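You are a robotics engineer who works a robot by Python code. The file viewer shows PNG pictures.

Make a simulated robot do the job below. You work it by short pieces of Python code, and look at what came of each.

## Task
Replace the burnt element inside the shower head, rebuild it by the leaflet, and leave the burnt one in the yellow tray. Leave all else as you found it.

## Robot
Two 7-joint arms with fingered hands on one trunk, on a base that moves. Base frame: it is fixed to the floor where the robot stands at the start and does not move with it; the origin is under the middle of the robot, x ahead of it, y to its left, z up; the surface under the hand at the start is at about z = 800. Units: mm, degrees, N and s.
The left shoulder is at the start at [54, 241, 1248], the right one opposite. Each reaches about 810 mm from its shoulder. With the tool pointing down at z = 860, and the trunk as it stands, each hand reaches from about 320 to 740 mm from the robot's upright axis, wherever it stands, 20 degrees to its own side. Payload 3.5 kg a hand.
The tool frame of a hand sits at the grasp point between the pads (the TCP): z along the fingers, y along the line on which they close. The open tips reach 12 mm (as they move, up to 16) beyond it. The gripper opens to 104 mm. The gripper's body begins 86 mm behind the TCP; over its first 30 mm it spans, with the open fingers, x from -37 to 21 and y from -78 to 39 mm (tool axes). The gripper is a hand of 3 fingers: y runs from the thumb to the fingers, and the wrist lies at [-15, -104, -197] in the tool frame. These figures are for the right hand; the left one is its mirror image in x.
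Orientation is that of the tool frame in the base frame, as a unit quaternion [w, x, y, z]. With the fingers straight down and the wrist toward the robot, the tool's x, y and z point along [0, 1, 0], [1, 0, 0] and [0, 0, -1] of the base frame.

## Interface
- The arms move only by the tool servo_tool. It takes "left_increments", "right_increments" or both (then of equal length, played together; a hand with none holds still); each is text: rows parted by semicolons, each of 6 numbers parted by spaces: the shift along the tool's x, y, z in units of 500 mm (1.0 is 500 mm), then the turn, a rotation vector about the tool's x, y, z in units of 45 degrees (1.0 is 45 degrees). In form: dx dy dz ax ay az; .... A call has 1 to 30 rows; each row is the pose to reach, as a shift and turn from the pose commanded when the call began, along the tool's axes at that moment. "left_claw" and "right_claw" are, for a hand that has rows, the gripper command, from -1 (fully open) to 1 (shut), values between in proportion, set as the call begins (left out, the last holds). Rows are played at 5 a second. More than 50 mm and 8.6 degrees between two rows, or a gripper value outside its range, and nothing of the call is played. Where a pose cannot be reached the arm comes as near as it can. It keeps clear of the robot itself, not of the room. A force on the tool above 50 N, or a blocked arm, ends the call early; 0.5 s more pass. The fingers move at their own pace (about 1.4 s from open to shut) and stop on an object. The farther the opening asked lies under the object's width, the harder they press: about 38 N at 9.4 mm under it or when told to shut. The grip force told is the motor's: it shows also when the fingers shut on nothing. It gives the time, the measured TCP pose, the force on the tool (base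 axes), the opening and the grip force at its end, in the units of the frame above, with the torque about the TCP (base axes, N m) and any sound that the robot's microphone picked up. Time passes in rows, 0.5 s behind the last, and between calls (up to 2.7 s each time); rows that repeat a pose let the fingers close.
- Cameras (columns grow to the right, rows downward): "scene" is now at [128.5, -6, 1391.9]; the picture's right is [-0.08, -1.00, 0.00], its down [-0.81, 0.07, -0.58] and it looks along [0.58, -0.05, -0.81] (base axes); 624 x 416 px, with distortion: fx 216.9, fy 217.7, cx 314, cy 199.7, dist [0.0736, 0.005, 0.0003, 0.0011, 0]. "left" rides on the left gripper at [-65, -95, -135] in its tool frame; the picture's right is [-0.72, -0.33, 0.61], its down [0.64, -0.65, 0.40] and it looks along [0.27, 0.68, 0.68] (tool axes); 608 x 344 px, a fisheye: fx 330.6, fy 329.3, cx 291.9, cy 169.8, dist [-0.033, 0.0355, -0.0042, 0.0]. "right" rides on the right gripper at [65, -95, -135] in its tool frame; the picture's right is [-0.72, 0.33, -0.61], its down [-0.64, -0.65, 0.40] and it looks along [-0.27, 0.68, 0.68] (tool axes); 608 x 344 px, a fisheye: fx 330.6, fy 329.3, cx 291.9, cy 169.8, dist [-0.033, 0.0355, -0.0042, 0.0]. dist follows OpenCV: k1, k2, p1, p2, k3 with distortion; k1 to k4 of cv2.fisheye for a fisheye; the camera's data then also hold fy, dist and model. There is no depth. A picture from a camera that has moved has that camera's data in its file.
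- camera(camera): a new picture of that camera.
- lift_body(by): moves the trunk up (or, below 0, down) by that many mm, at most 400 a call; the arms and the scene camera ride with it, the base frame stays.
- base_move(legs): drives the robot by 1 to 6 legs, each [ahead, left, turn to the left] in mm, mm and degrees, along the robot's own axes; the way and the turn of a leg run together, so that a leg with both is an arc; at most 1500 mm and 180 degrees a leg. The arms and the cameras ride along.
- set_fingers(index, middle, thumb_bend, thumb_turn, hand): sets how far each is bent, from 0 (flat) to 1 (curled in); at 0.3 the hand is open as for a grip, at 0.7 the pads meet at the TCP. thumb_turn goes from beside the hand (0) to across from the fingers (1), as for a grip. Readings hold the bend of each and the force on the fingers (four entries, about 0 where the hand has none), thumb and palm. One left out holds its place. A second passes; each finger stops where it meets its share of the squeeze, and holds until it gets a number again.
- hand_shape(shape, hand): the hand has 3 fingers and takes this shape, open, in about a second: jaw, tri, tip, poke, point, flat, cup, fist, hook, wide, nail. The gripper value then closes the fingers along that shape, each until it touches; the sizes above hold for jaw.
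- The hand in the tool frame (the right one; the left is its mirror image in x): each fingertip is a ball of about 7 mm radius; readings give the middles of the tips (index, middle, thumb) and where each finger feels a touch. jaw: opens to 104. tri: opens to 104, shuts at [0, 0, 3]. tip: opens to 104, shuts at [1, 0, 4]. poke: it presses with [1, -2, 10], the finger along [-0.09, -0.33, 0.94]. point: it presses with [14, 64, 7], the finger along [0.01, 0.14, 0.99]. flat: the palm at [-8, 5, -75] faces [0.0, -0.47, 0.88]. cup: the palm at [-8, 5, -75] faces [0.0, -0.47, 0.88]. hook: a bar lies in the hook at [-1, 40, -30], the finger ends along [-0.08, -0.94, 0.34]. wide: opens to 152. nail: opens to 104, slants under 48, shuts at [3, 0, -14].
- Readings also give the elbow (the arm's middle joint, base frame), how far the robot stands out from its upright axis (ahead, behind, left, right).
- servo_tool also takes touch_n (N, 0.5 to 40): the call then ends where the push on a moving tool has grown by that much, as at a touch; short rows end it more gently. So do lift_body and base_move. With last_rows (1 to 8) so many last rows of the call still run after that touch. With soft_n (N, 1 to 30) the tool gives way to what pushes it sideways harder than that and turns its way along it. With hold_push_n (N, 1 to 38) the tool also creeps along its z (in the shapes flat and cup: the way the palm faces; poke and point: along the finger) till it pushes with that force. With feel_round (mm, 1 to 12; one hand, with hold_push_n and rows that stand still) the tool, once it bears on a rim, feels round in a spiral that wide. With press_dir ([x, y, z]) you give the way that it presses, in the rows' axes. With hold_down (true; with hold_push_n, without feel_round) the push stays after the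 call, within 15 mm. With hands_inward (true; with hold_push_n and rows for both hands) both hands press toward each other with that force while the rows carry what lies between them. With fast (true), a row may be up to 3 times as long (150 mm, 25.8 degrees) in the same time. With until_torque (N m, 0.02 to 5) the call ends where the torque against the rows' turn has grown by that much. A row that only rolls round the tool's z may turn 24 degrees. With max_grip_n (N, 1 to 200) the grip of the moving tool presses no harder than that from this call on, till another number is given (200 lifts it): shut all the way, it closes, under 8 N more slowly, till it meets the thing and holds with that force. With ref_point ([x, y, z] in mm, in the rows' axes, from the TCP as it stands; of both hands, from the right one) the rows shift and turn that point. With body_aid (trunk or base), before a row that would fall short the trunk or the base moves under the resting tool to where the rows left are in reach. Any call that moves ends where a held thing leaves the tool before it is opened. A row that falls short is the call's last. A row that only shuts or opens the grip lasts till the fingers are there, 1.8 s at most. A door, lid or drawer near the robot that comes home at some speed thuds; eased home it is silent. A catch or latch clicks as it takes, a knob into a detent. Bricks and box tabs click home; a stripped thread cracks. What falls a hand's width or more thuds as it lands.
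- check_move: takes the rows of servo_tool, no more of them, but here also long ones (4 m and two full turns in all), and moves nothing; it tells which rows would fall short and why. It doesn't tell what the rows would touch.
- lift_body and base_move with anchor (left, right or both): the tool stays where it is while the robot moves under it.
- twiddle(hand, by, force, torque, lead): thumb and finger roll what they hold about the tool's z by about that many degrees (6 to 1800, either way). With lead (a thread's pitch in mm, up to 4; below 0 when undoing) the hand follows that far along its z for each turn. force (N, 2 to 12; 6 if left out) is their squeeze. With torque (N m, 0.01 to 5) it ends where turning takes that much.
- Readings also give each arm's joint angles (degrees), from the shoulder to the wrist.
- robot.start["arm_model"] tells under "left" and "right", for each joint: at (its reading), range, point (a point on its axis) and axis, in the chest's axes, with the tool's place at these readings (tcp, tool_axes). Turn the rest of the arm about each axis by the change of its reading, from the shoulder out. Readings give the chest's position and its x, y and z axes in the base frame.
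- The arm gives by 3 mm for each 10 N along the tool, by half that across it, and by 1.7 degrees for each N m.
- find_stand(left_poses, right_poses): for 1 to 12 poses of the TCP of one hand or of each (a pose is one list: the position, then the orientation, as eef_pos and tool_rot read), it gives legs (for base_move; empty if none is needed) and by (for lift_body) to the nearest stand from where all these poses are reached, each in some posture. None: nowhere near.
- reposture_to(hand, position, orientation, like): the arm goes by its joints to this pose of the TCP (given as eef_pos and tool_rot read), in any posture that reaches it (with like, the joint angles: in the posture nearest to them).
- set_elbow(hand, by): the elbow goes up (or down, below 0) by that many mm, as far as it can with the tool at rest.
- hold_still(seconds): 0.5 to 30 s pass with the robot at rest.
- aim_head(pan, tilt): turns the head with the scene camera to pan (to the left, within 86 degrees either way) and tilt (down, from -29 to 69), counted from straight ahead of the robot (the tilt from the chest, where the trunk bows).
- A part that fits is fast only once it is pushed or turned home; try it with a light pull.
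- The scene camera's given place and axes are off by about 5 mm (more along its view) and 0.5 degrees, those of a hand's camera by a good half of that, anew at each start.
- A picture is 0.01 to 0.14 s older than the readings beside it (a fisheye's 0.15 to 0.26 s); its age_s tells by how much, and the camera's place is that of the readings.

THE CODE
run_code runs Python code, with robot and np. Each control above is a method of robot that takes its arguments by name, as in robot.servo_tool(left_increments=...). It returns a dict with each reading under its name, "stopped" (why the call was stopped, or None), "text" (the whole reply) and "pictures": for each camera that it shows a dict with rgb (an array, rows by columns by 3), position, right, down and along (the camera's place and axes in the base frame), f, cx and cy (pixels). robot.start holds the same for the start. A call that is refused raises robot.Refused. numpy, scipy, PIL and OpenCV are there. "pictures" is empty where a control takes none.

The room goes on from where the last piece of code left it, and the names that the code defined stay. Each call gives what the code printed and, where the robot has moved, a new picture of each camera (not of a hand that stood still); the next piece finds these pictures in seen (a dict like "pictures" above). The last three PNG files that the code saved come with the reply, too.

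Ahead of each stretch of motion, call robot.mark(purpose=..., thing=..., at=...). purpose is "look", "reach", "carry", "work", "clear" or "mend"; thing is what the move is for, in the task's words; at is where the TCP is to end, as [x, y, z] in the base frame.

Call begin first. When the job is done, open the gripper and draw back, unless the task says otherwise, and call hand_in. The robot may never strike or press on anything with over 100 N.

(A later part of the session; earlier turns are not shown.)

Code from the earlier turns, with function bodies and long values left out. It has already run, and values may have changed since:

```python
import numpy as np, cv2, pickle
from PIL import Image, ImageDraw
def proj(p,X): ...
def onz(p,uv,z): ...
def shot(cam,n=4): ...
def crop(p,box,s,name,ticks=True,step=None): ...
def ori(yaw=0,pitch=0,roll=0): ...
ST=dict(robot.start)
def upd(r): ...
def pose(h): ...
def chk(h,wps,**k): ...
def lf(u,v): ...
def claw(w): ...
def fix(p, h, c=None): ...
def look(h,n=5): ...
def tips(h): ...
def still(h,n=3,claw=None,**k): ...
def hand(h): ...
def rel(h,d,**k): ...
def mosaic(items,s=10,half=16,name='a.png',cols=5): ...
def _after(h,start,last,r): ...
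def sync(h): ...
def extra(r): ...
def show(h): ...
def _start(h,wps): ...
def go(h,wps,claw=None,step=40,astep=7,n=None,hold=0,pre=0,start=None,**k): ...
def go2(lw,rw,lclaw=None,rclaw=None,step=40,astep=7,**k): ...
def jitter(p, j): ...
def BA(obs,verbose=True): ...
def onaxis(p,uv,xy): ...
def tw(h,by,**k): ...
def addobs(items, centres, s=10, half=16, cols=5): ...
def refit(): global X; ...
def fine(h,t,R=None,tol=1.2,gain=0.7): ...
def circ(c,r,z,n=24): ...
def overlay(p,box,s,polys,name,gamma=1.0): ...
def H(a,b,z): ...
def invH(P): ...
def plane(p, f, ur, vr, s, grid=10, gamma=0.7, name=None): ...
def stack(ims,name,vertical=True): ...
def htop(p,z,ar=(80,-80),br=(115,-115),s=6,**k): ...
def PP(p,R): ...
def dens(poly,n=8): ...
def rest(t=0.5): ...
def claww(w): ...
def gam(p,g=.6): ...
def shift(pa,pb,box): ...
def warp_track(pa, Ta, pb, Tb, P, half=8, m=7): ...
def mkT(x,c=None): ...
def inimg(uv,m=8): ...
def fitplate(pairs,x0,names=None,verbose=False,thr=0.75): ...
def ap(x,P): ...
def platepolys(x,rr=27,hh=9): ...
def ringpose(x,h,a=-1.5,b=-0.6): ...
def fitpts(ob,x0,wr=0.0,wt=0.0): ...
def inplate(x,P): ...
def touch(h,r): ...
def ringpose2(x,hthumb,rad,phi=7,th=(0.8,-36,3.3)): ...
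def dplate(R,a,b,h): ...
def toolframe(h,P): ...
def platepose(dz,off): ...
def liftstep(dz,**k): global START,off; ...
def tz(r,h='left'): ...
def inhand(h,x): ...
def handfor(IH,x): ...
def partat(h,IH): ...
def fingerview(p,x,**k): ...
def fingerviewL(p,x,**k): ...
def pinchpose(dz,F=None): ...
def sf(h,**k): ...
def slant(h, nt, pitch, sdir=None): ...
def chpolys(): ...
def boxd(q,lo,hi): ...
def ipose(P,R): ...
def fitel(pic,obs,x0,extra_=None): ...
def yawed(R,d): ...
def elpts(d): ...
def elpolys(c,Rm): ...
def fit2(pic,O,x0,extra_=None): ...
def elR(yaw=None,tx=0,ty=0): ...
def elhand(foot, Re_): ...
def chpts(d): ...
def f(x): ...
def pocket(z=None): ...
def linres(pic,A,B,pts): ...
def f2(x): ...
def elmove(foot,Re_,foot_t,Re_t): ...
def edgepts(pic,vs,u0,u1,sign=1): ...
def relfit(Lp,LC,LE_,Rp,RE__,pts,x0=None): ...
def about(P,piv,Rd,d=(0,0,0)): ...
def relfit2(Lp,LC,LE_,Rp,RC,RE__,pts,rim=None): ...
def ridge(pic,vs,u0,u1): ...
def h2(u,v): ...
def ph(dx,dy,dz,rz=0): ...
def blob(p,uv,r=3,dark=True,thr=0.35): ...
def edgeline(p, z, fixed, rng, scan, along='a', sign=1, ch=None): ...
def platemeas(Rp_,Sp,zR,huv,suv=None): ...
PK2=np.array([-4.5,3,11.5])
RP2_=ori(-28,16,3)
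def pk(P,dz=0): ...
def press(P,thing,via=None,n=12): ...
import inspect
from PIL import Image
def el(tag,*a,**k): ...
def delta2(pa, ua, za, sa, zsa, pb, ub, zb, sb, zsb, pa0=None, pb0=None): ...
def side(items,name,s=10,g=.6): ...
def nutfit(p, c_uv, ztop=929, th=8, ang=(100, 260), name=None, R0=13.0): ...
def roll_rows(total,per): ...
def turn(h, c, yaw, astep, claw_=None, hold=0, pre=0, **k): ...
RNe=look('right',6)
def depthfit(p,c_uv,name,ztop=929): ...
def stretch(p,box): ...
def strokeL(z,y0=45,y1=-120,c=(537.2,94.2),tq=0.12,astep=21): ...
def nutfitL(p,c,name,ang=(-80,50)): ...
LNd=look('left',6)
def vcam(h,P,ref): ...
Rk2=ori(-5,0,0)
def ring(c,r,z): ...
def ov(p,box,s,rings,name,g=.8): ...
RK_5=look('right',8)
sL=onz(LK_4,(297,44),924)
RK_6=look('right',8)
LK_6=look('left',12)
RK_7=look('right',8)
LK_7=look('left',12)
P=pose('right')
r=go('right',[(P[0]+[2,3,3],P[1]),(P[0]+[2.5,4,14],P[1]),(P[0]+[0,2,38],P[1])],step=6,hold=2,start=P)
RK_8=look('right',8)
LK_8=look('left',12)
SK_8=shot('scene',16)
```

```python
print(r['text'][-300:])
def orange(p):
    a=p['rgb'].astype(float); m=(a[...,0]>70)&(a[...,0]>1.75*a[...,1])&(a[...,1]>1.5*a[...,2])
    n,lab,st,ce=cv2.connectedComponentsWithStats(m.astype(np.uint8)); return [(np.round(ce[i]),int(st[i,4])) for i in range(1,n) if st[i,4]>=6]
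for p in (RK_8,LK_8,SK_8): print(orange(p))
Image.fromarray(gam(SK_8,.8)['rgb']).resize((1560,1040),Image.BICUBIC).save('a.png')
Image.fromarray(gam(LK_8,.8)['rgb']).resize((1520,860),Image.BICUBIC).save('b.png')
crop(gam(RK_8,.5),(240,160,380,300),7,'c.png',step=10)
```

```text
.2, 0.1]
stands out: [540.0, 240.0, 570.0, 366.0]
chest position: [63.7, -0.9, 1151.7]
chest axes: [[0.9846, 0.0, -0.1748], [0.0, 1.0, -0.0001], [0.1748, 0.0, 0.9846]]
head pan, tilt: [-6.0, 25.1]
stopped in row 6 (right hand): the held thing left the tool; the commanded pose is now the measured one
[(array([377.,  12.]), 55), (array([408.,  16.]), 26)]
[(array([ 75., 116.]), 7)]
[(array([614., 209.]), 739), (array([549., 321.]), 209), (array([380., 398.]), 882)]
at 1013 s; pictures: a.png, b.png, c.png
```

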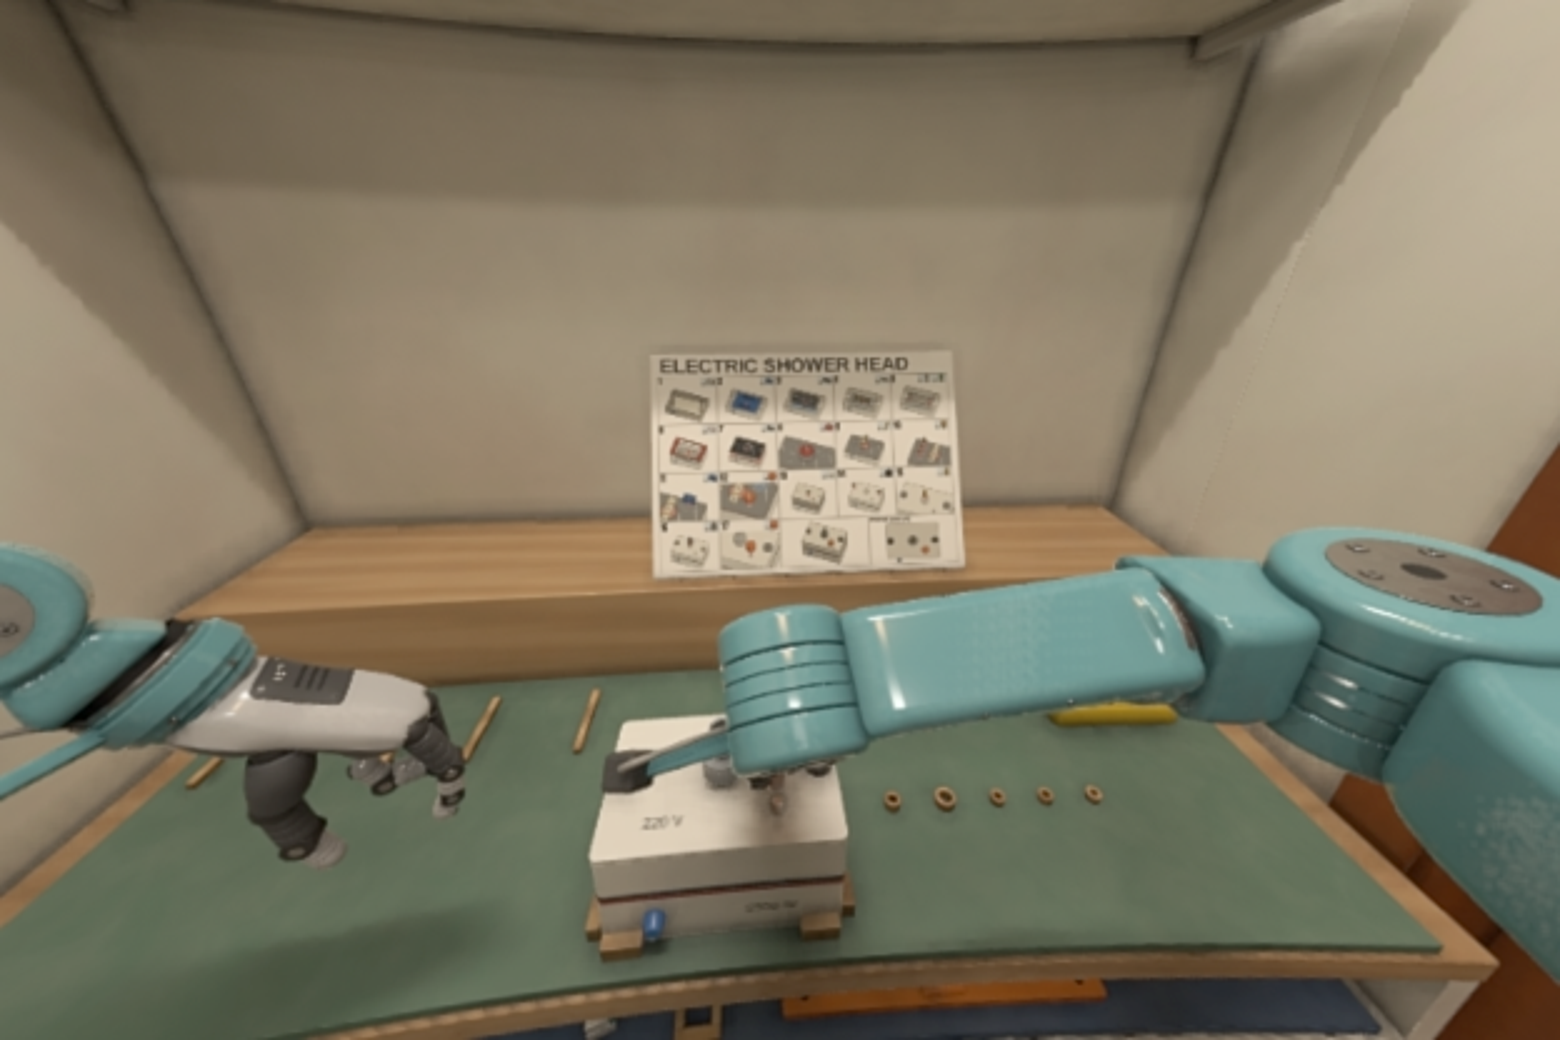

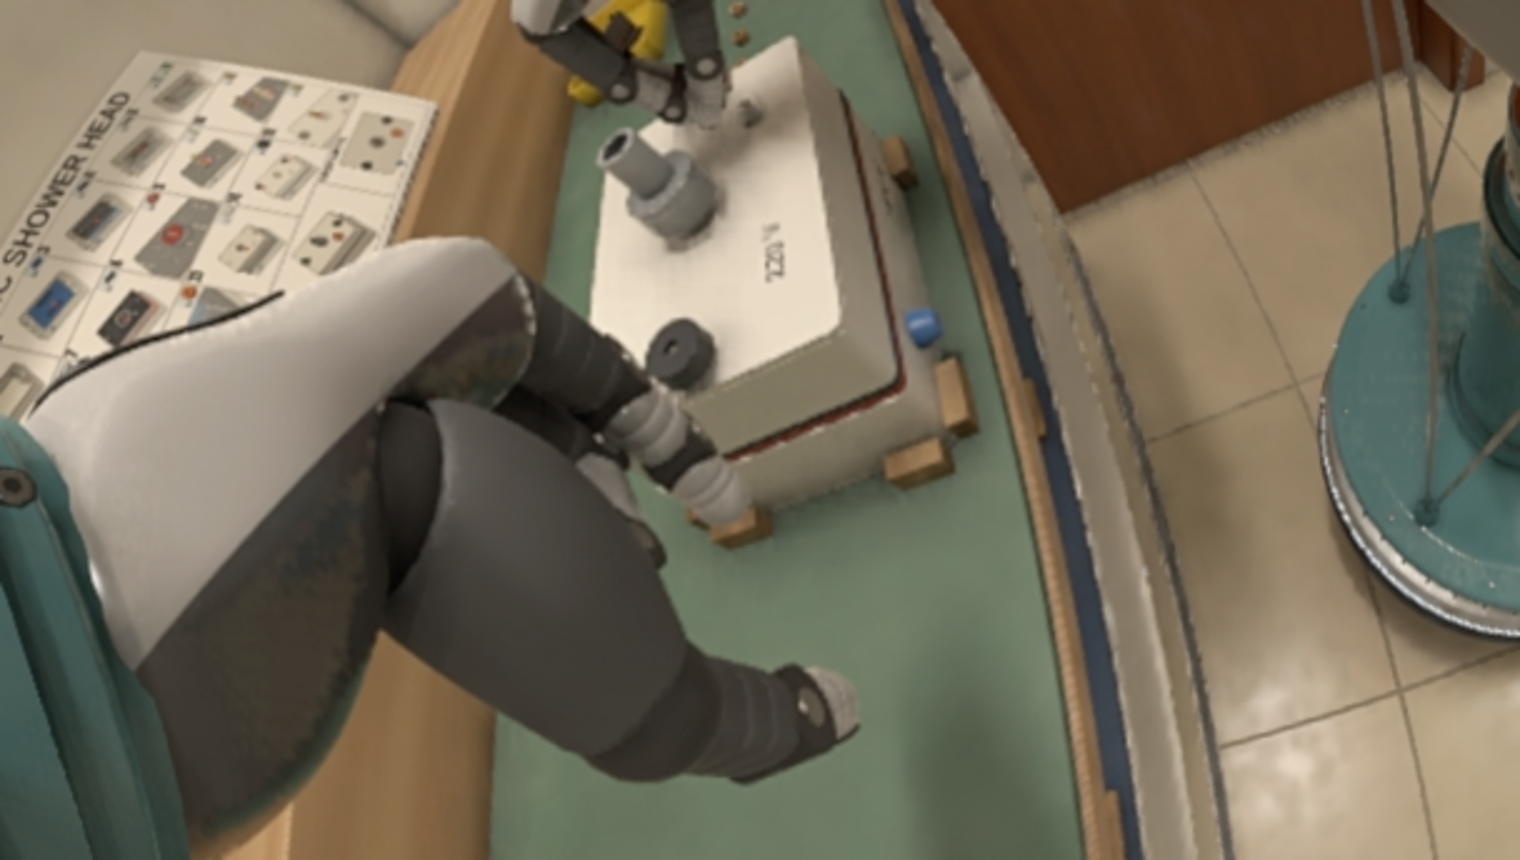

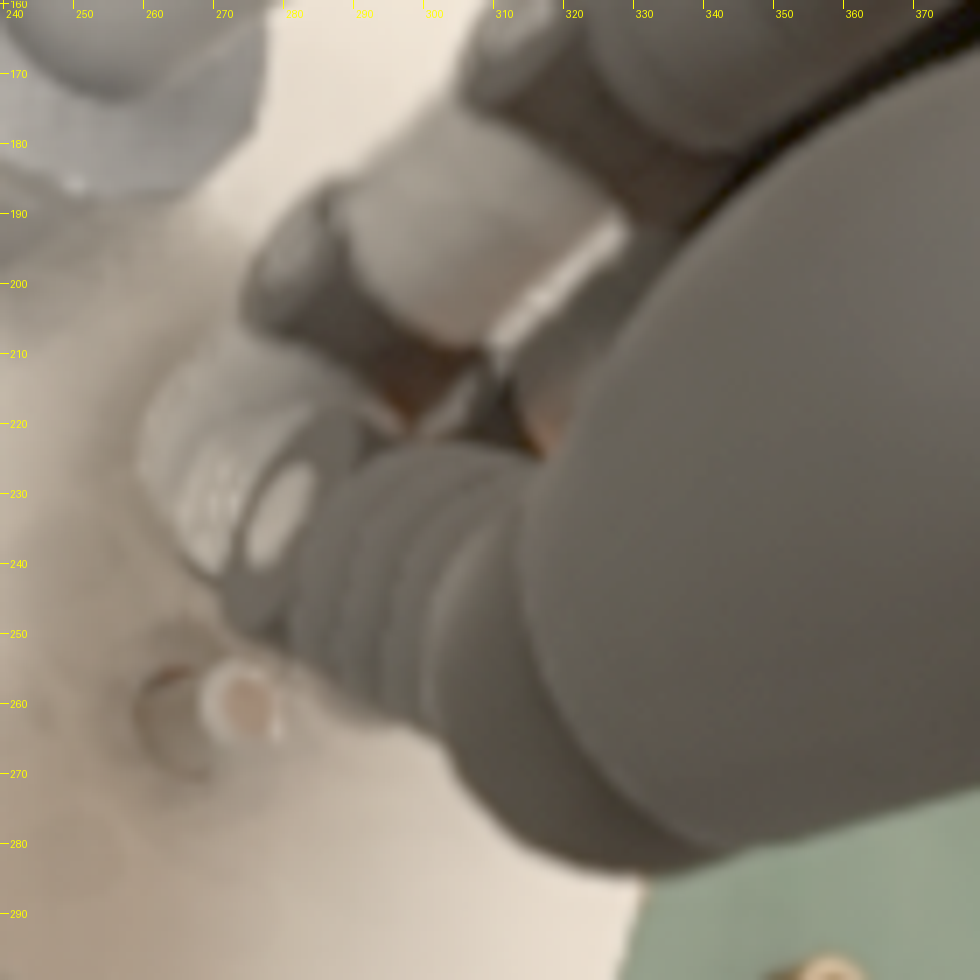

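```python
r=rest(0.5); extra(r)
robot.mark(purpose='mend',thing='orange knob (look for it)',at=[480,-190,1010])
P=pose('right')
r=go('right',[(P[0]+[-2,-3,35],P[1]),(np.array([487,-90,1005.]),ori(5,0,0)),(np.array([480,-190,1010.]),ori(25,0,0))],step=30,hold=2,start=P)
RK_9=look('right',6); LK_9=look('left',6); SK_9=shot('scene',8)
for p in (RK_9,LK_9,SK_9): print(orange(p))
Image.fromarray(gam(SK_9,.8)['rgb']).resize((1560,1040),Image.BICUBIC).save('a.png')
Image.fromarray(gam(LK_9,.8)['rgb']).resize((1216,688),Image.BICUBIC).save('b.png')
Image.fromarray(gam(RK_9,.8)['rgb']).resize((1216,688),Image.BICUBIC).save('c.png')
```

```text
right p [ 479.1 -189.9 1007.1] ypr [25.42  0.01  0.41] F [0.6, -0.2, 0.8] T [-0.01, -0.04, 0.01] w 0.0 g 15.7 | t 1015.9
[(array([396.,  18.]), 41), (array([424.,  26.]), 17), (array([360.,  38.]), 34), (array([388.,  46.]), 18)]
[(array([ 76., 116.]), 8)]
[(array([618., 196.]), 227), (array([571., 296.]), 1972), (array([381., 398.]), 903)]
at 1016 s; pictures: scene, right, a.png, b.png, c.png
```

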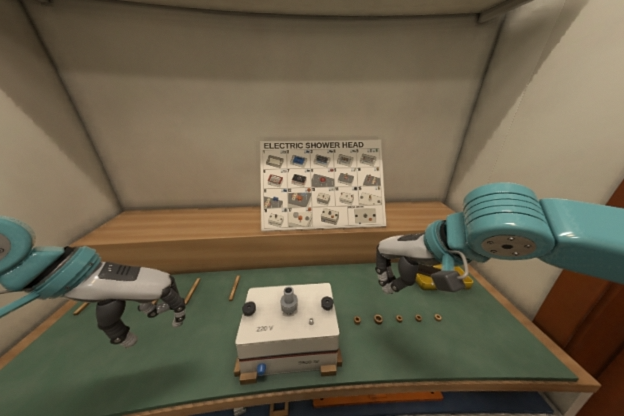

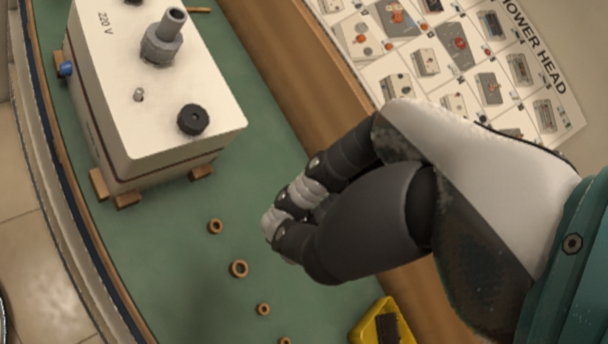

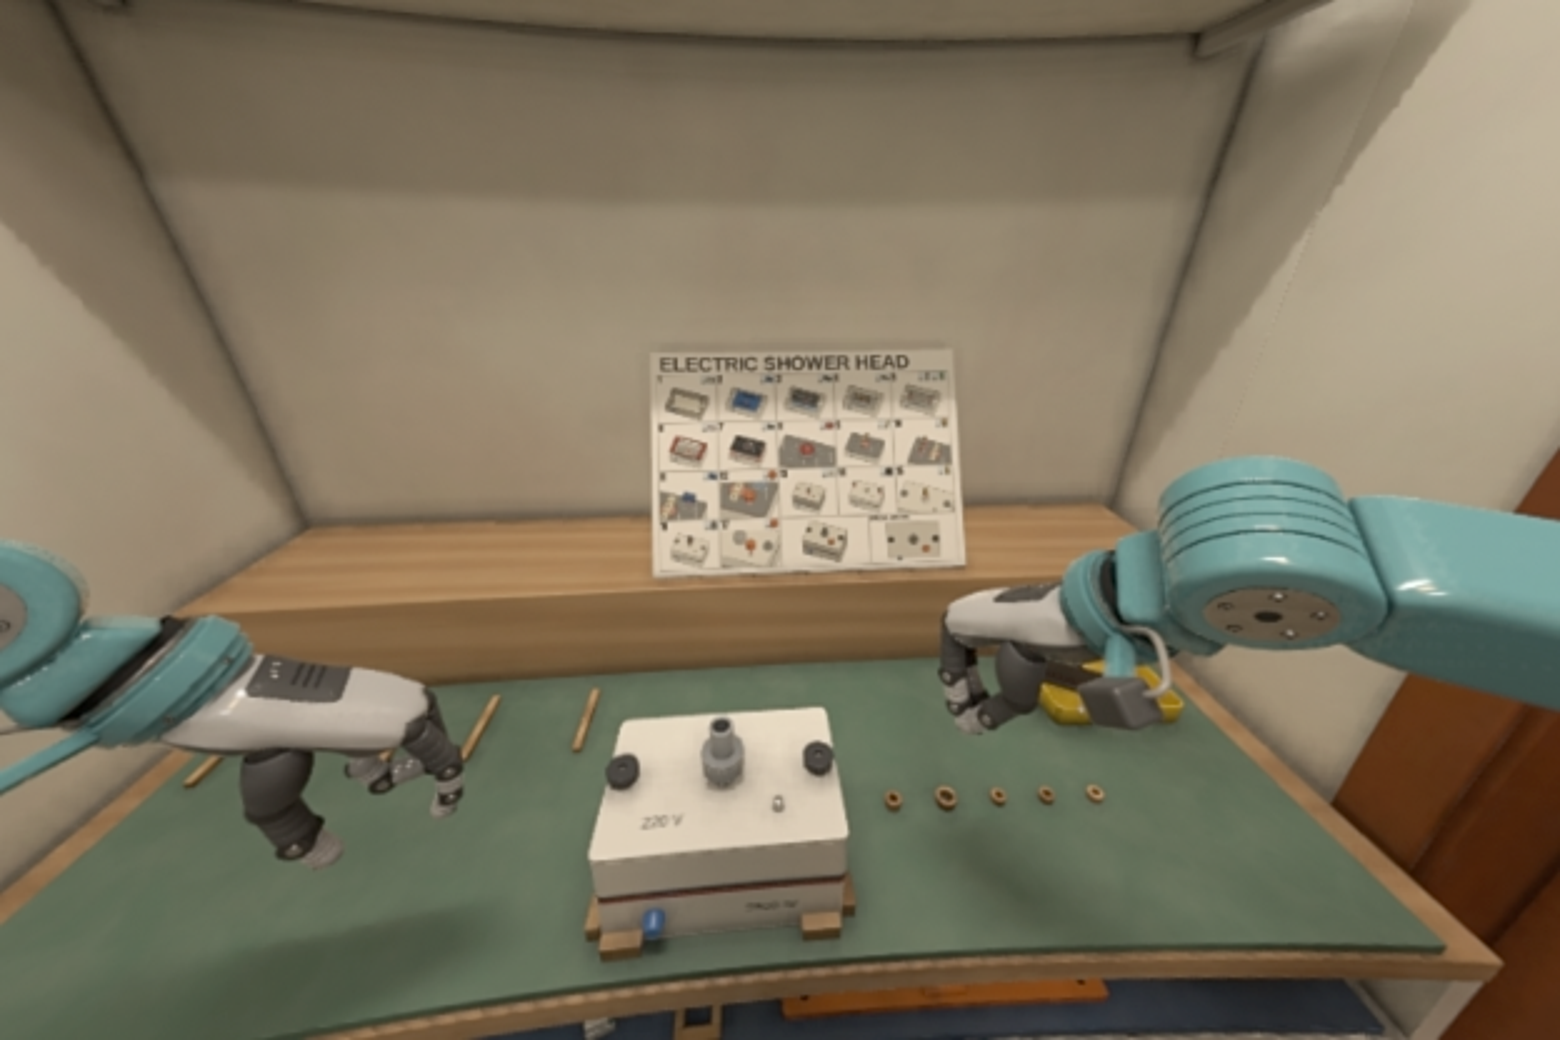

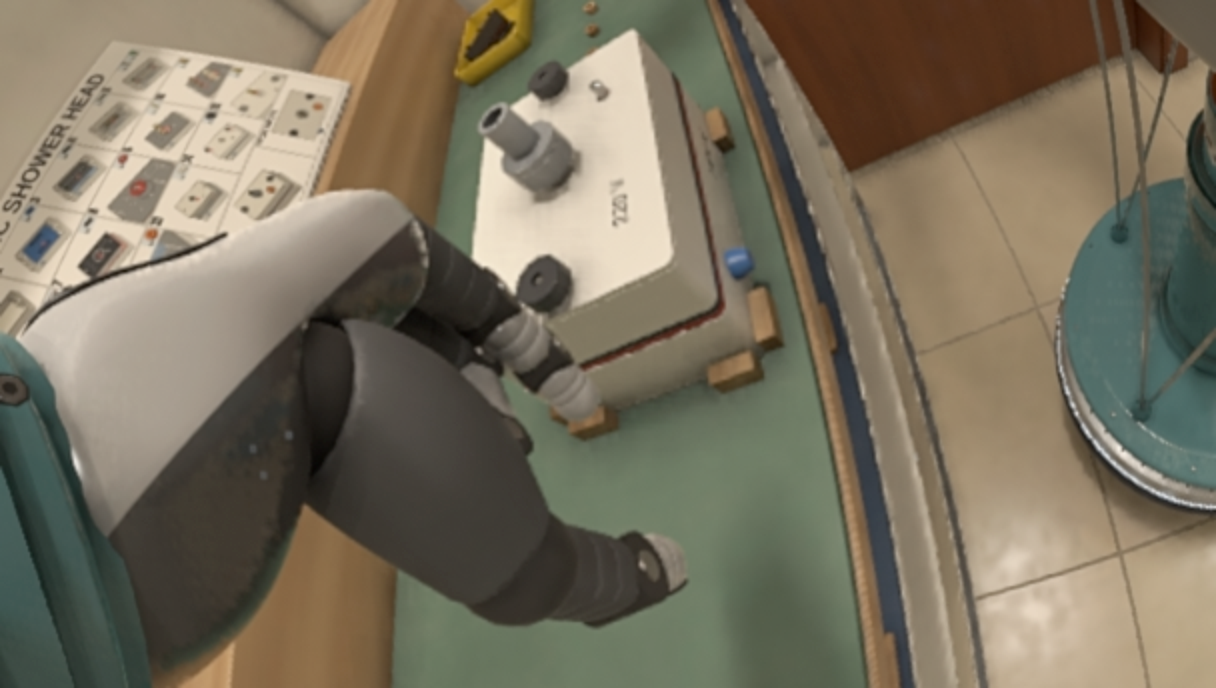

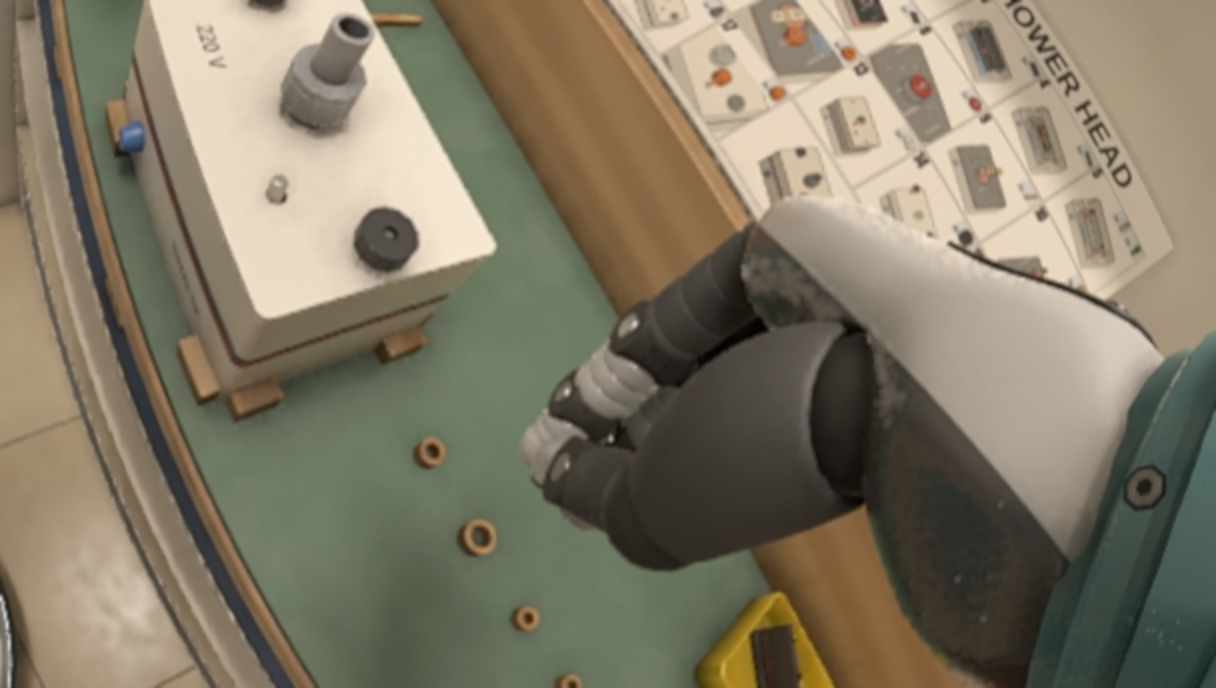

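```python
robot.mark(purpose='look',thing='orange knob (on the floor?)',at=[479,-190,1007])
r=upd(robot.aim_head(pan=-55,tilt=62)); extra(r)
SF0=shot('scene',8); print(orange(SF0),SF0['position'],SF0['along'])
Image.fromarray(gam(SF0,.8)['rgb']).resize((1560,1040),Image.BICUBIC).save('a.png')
```

```text
[(array([317.,  31.]), 1077), (array([389.,   1.]), 10), (array([596.,  24.]), 2839), (array([398.,  83.]), 2612), (array([369.,  58.]), 502), (array([129.,  50.]), 7), (array([264., 187.]), 315), (array([235., 216.]), 64), (array([210., 237.]), 11)] [ 130.1  -54.  1280.3] [ 0.27 -0.38 -0.88]
at 1017 s; pictures: scene, a.png
```

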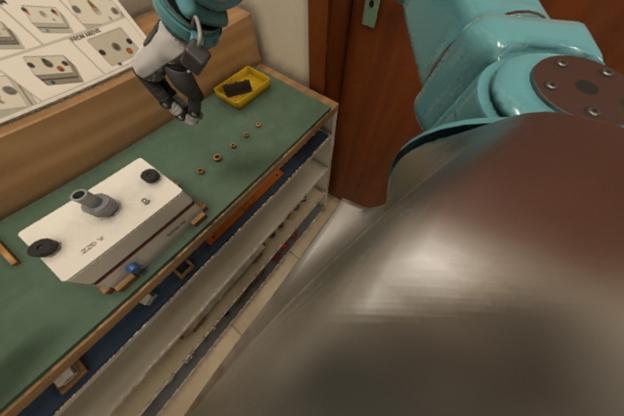

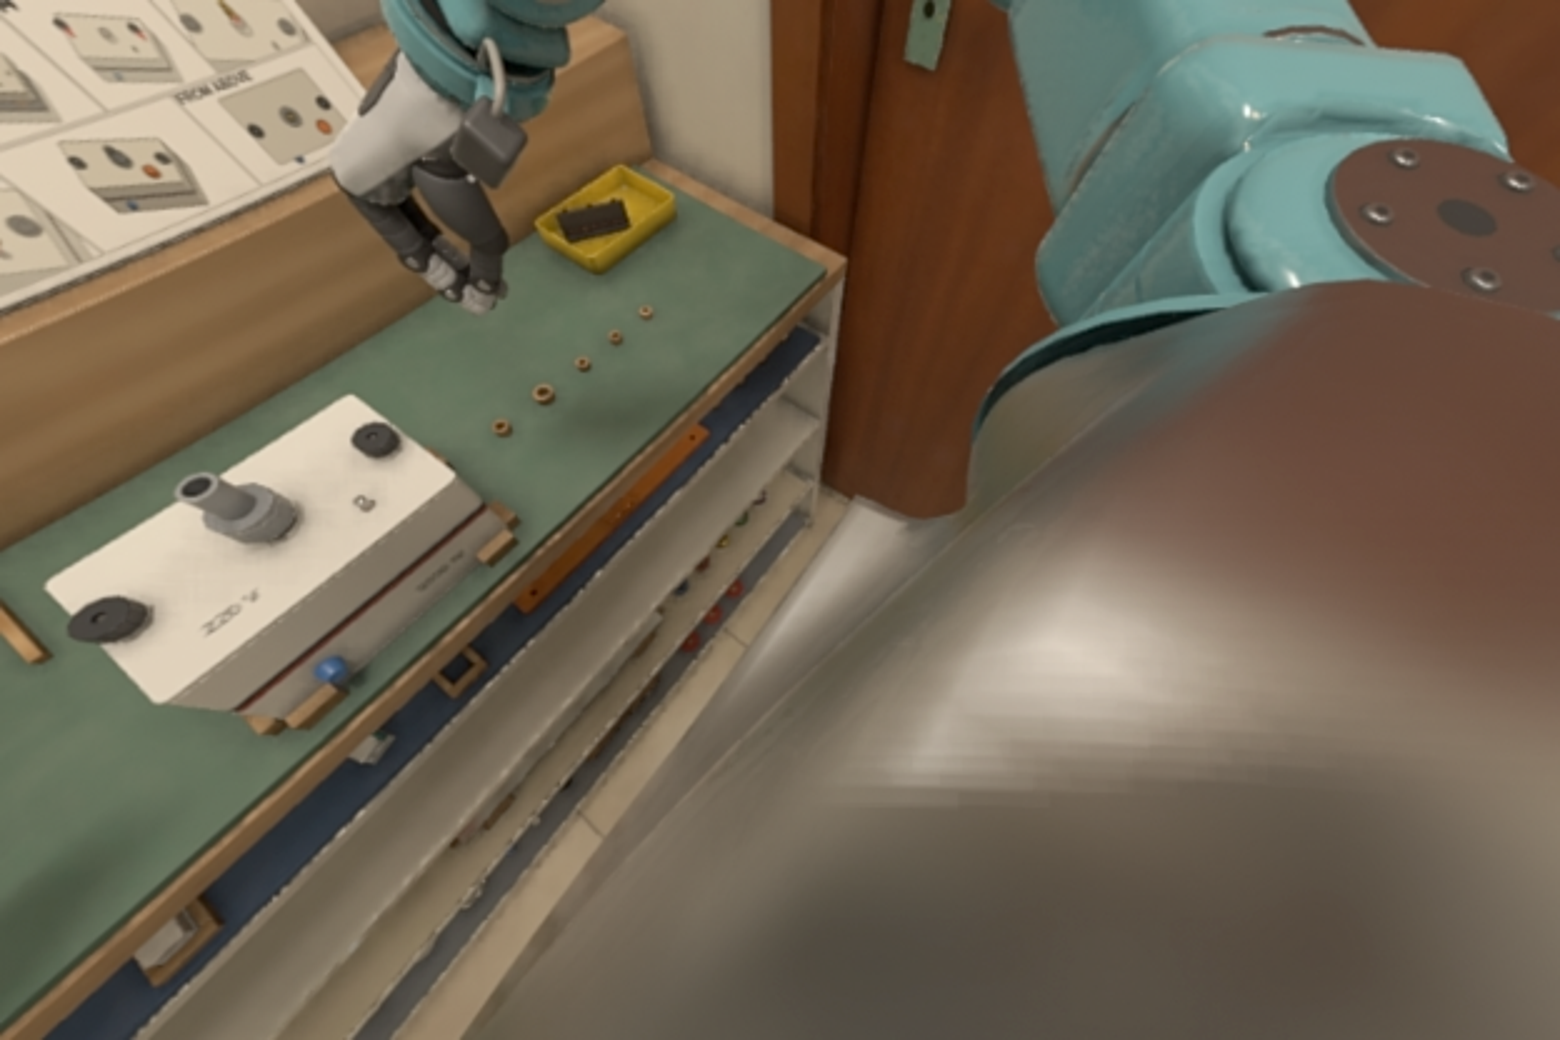

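```python
print('door bottom',onz(SF0,(331,193),0),onz(SF0,(341,199),0),onz(LK_9,(425,85),0),onz(LK_9,(540,36),0))
print('bench corner',onz(SF0,(338,104),808),onz(SF0,(5,412),808), 'shelf foot',onz(SF0,(324,210),0),onz(SF0,(160,412),0))
print('base edge',onz(LK_9,(529,170),100),onz(LK_9,(560,235),100))
print(ST['right_elbow'],ST['left_elbow'],ST['stands out'],ST['trunk travel left (down, up)'])
print(robot.start['text'][:1500])
def floormap(ps,box=(-700,600,-1000,900),s=0.7,name='a.png'):
    xs=np.arange(box[1],box[0],-1/s); ys=np.arange(box[3],box[2],-1/s); X,Y=np.meshgrid(xs,ys,indexing='ij'); out=[]
    for p in ps:
        Pw=np.stack([X,Y,np.zeros_like(X)],-1); uv=proj(p,Pw).astype(np.float32)
        ok=((Pw-p['position'])@np.array(p['along']))>0.25*np.linalg.norm(Pw-p['position'],axis=-1)
        im=cv2.remap(gam(p,.8)['rgb'],uv[...,0],uv[...,1],cv2.INTER_LINEAR); im[~ok]=0; out.append(im)
    M=Image.fromarray(np.concatenate(out,0)); dr=ImageDraw.Draw(M)
    for k in range(len(ps)):
        for x in range(box[0],box[1],200): dr.text((2,(box[1]-x)*s+k*len(xs)-5),str(x),fill='yellow')
        for y in range(box[2],box[3],200): dr.text(((box[3]-y)*s-10,2+k*len(xs)),str(y),fill='yellow')
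    M.save(name)
floormap([LK_9])
floormap([LNd],name='b.png'); floormap([RNe],name='c.png')
```

```text
door bottom [ 456.41 -719.89    0.  ] [ 376.66 -719.57    0.  ] [ 420.5  -726.28    0.  ] [-171.13 -698.38    0.  ]
bench corner [ 408.52 -582.35  808.  ] [442.68 283.46 808.  ] shelf foot [ 424.52 -586.94    0.  ] [474.57 567.5    0.  ]
base edge [ 198.39 -125.81  100.  ] [183.06 103.3  100.  ]
[252.3, -490.5, 1169.4] [231.6, 506.1, 1160.7] [527.0, 240.0, 570.0, 552.0] [-246.0, 508.0]
clock: 0.0
left_eef_pos: [401.9, 166.7, 979.0]
left_tool_rot: [0.0, 0.707, 0.707, 0.0]
left_contact_force: [0.9, 0.0, -0.5]
left_ft_torque: [-0.02, -0.03, 0.01]
left_gripper_width: 104.0
left_grip_force: 0.1
left_shape: jaw
left_bend: [0.3, 0.3, 0.3, 0.97]
left_finger forces: [0.0, 0.0, 0.0, 0.0, 0.1, 0.0]
left_fingertips: [[-6.6, 58.2, 3.6], [10.5, 58.9, 3.5], [-0.4, -58.8, 2.3]]
left_joint angles: [17.2, 5.8, -17.5, 138.5, -2.5, -112.7, 17.3]
left_elbow: [142.6, 264.0, 960.0]
right_eef_pos: [452.6, -134.7, 1026.1]
right_tool_rot: [0.0, 0.707, 0.707, 0.0]
right_contact_force: [-0.4, 0.4, 0.2]
right_ft_torque: [-0.01, 0.01, -0.02]
right_gripper_width: 103.6
right_grip_force: 0.1
right_shape: jaw
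right_bend: [0.3, 0.3, 0.3, 0.97]
right_finger forces: [0.1, 0.1, 0.0, 0.1, 0.0, 0.0]
right_fingertips: [[6.5, 58.0, 2.9], [-11.5, 59.6, 4.7], [-0.1, -58.6, 2.1]]
right_joint angles: [42.3, 19.4, -34.3, 127.4, 17.5, -115.1, 43.5]
right_elbow: [247.2, -325.2, 1032.2]
trunk travel left (down, up): [-344.0, 410.0]
robot x, y, heading: [-0.6, 3.2, 0.1]
stands out: [529.0, 240.0, 323.0, 394.0]
chest position: [34.2, 0.0, 1249.4]
chest axes: [[0.9955, 0.0, -0.0949], [0.0, 1.0, 0.0], [0.0949, 0.0, 0.9955]]
head pan, tilt: [-4.6, 54.5]
at 1017 s; pictures: a.png, b.png, c.png
```

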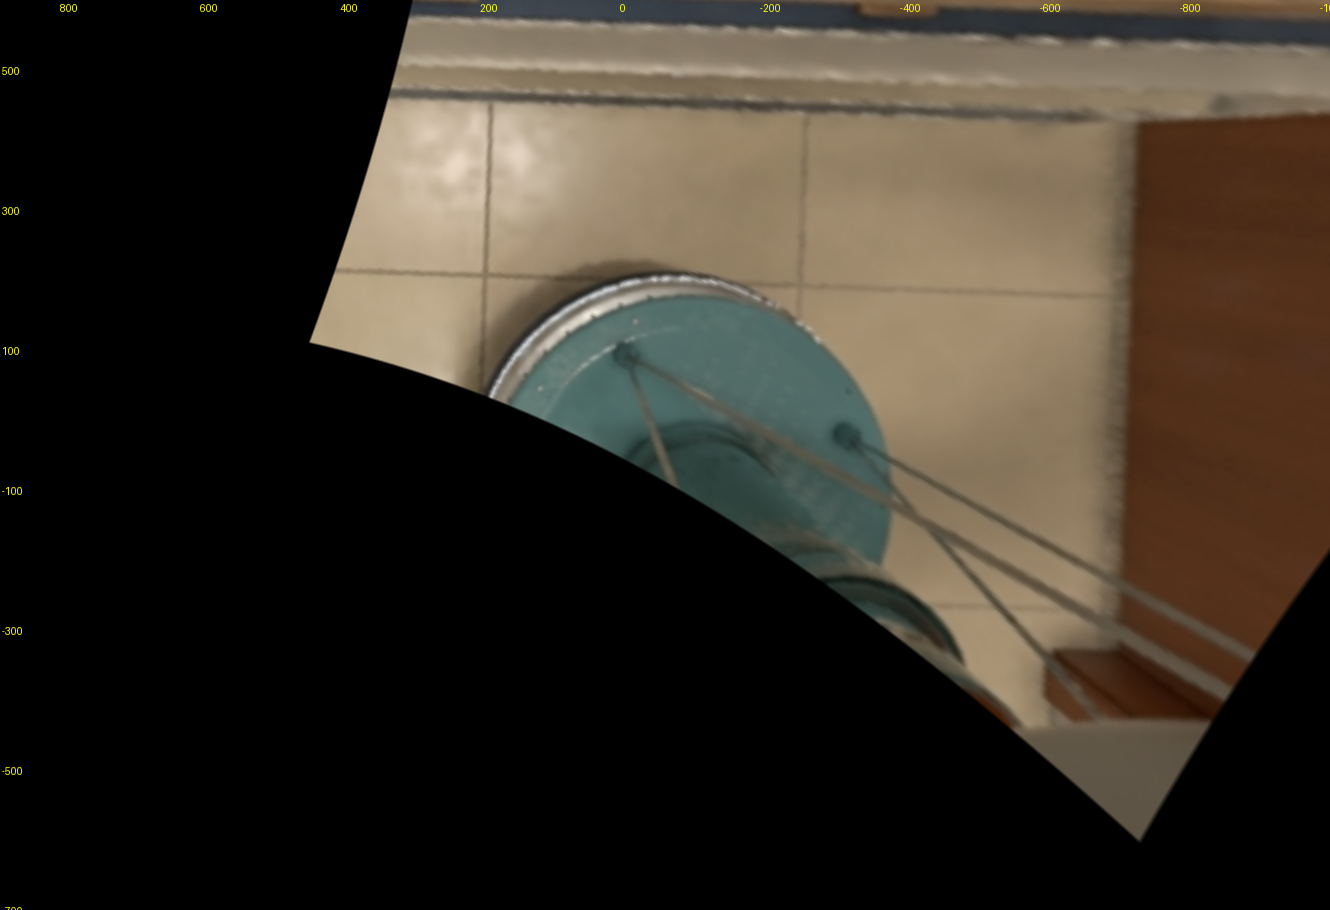

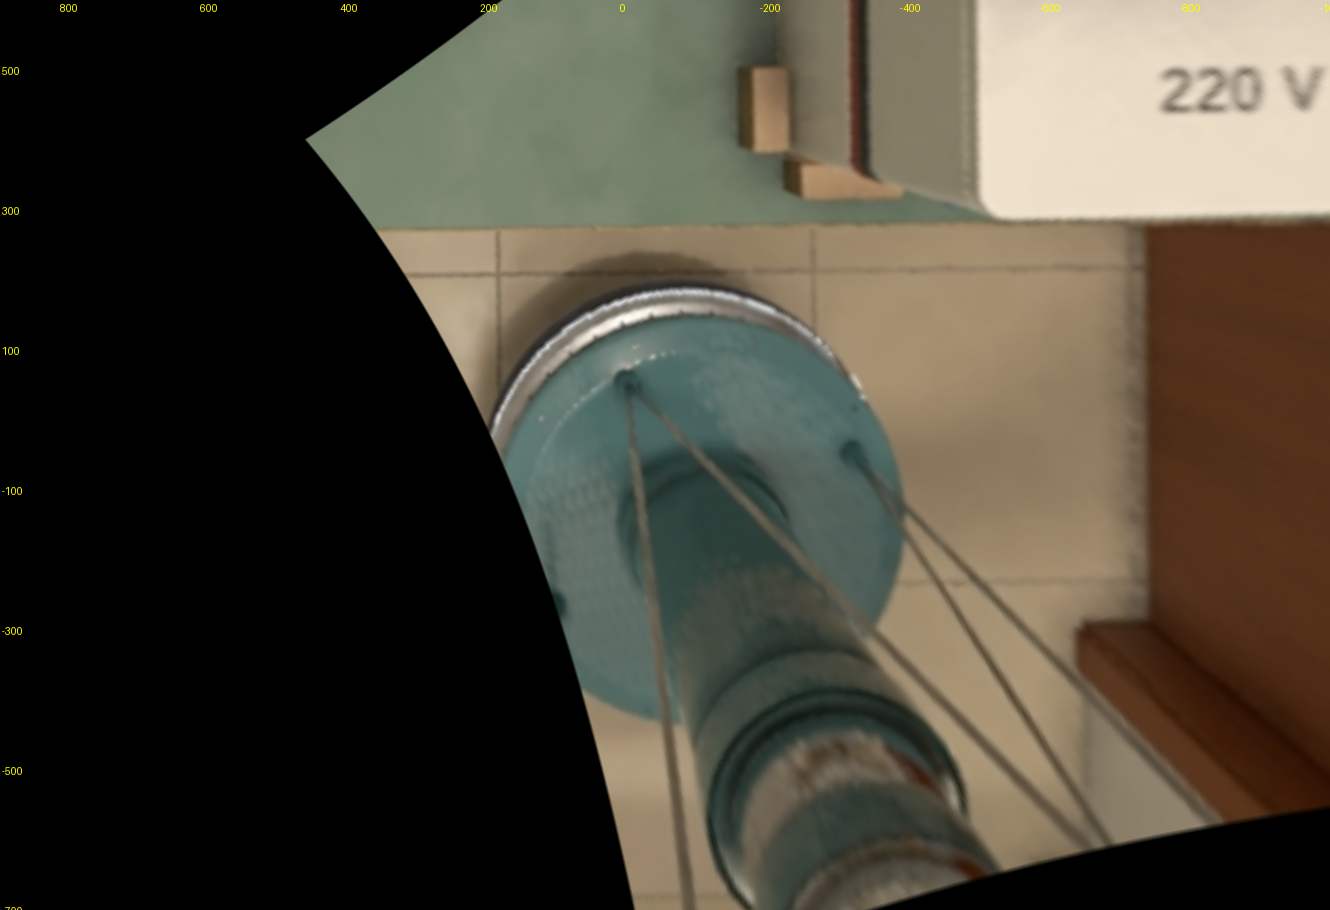

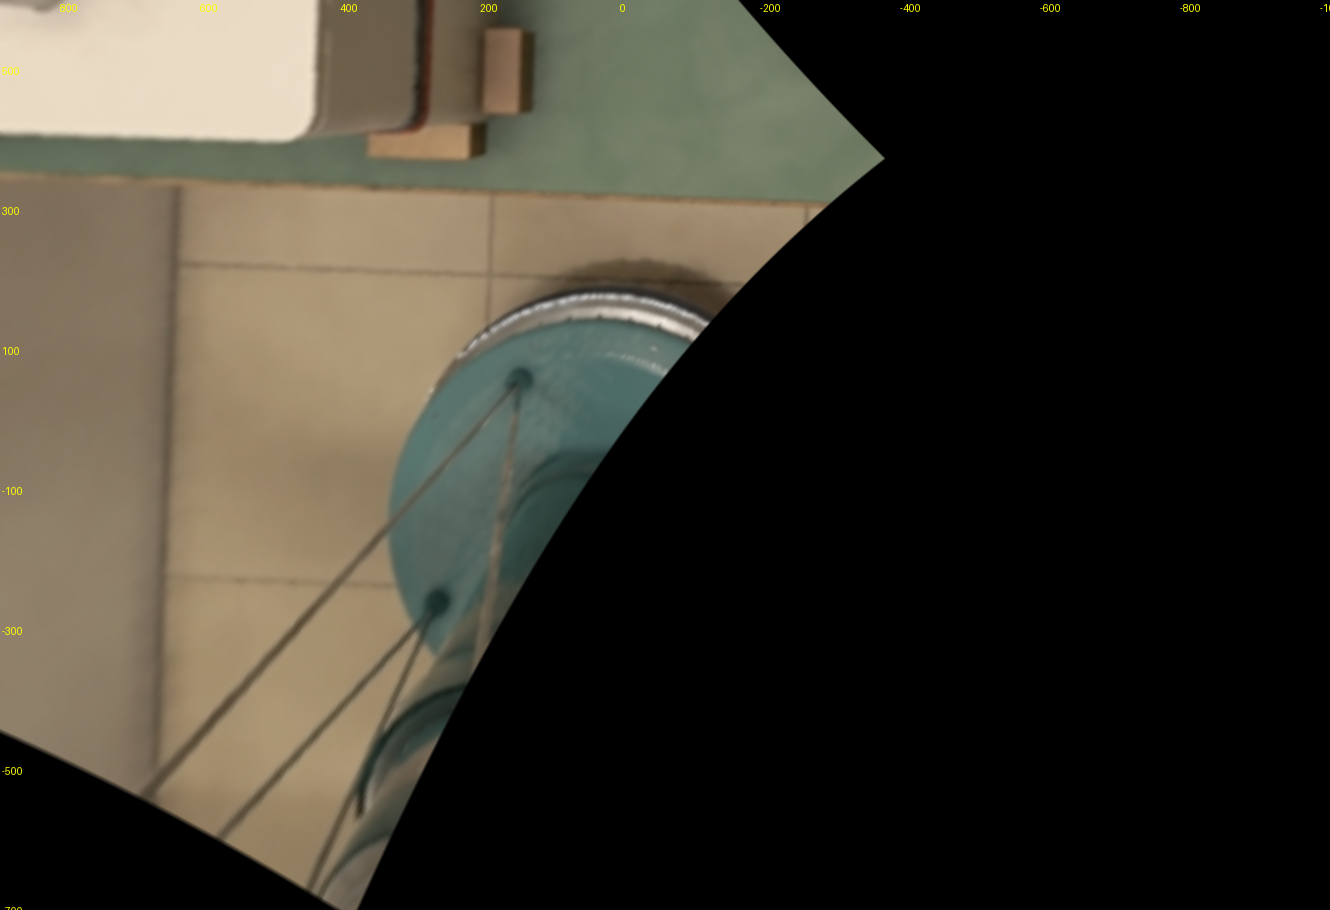

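```python
robot.mark(purpose='look',thing='orange knob (on the floor?)',at=[400,-250,1010])
sync('left'); sync('right')
lw=[(np.array([400,250,1000.]),ori(-125,0,0))]; rw=[(np.array([400,-250,1010.]),ori(108,0,0))]
chk('left',lw); chk('right',rw)
r=go2(lw,rw,rclaw=claw(50),step=30)
r=rest(0.5); extra(r)
LF1=look('left',6); RF1=look('right',6)
print(orange(LF1),orange(RF1))
Image.fromarray(gam(LF1,.8)['rgb']).resize((1520,860),Image.BICUBIC).save('a.png')
Image.fromarray(gam(RF1,.8)['rgb']).resize((1520,860),Image.BICUBIC).save('b.png')
print(ST['stands out'])
```

```text
left every row is in reach
left fingertips at the last pose, as now bent (base frame): [[383.0, 225.0, 996.0], [409.0, 247.0, 1047.0], [417.0, 274.0, 997.0]]
right every row is in reach
right fingertips at the last pose, as now bent (base frame): [[393.0, -246.0, 1008.0], [412.0, -248.0, 1011.0], [398.0, -249.0, 1013.0]]
left p [400.7 249.1 999.8] ypr [-124.8    -0.07    0.22] F [0.1, -0.7, -0.6] T [0.02, 0.01, 0.01] w 43.1 g 0.1 | t 1020.5
right p [ 400.2 -248.6 1011.2] ypr [107.95   0.19  -0.26] F [0.1, 0.1, -0.3] T [0.02, 0.03, -0.03] w 49.1 g 0.1 | t 1020.5
[(array([28., 31.]), 3915), (array([151.,  58.]), 13679), (array([239.,  48.]), 55), (array([247.,  55.]), 9), (array([254.,  60.]), 13), (array([251.,  70.]), 13), (array([226., 107.]), 6), (array([ 15., 142.]), 358), (array([561., 289.]), 15)] [(array([216., 178.]), 18)]
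[531.0, 240.0, 560.0, 575.0]
at 1021 s; pictures: scene, right, left, a.png, b.png
```

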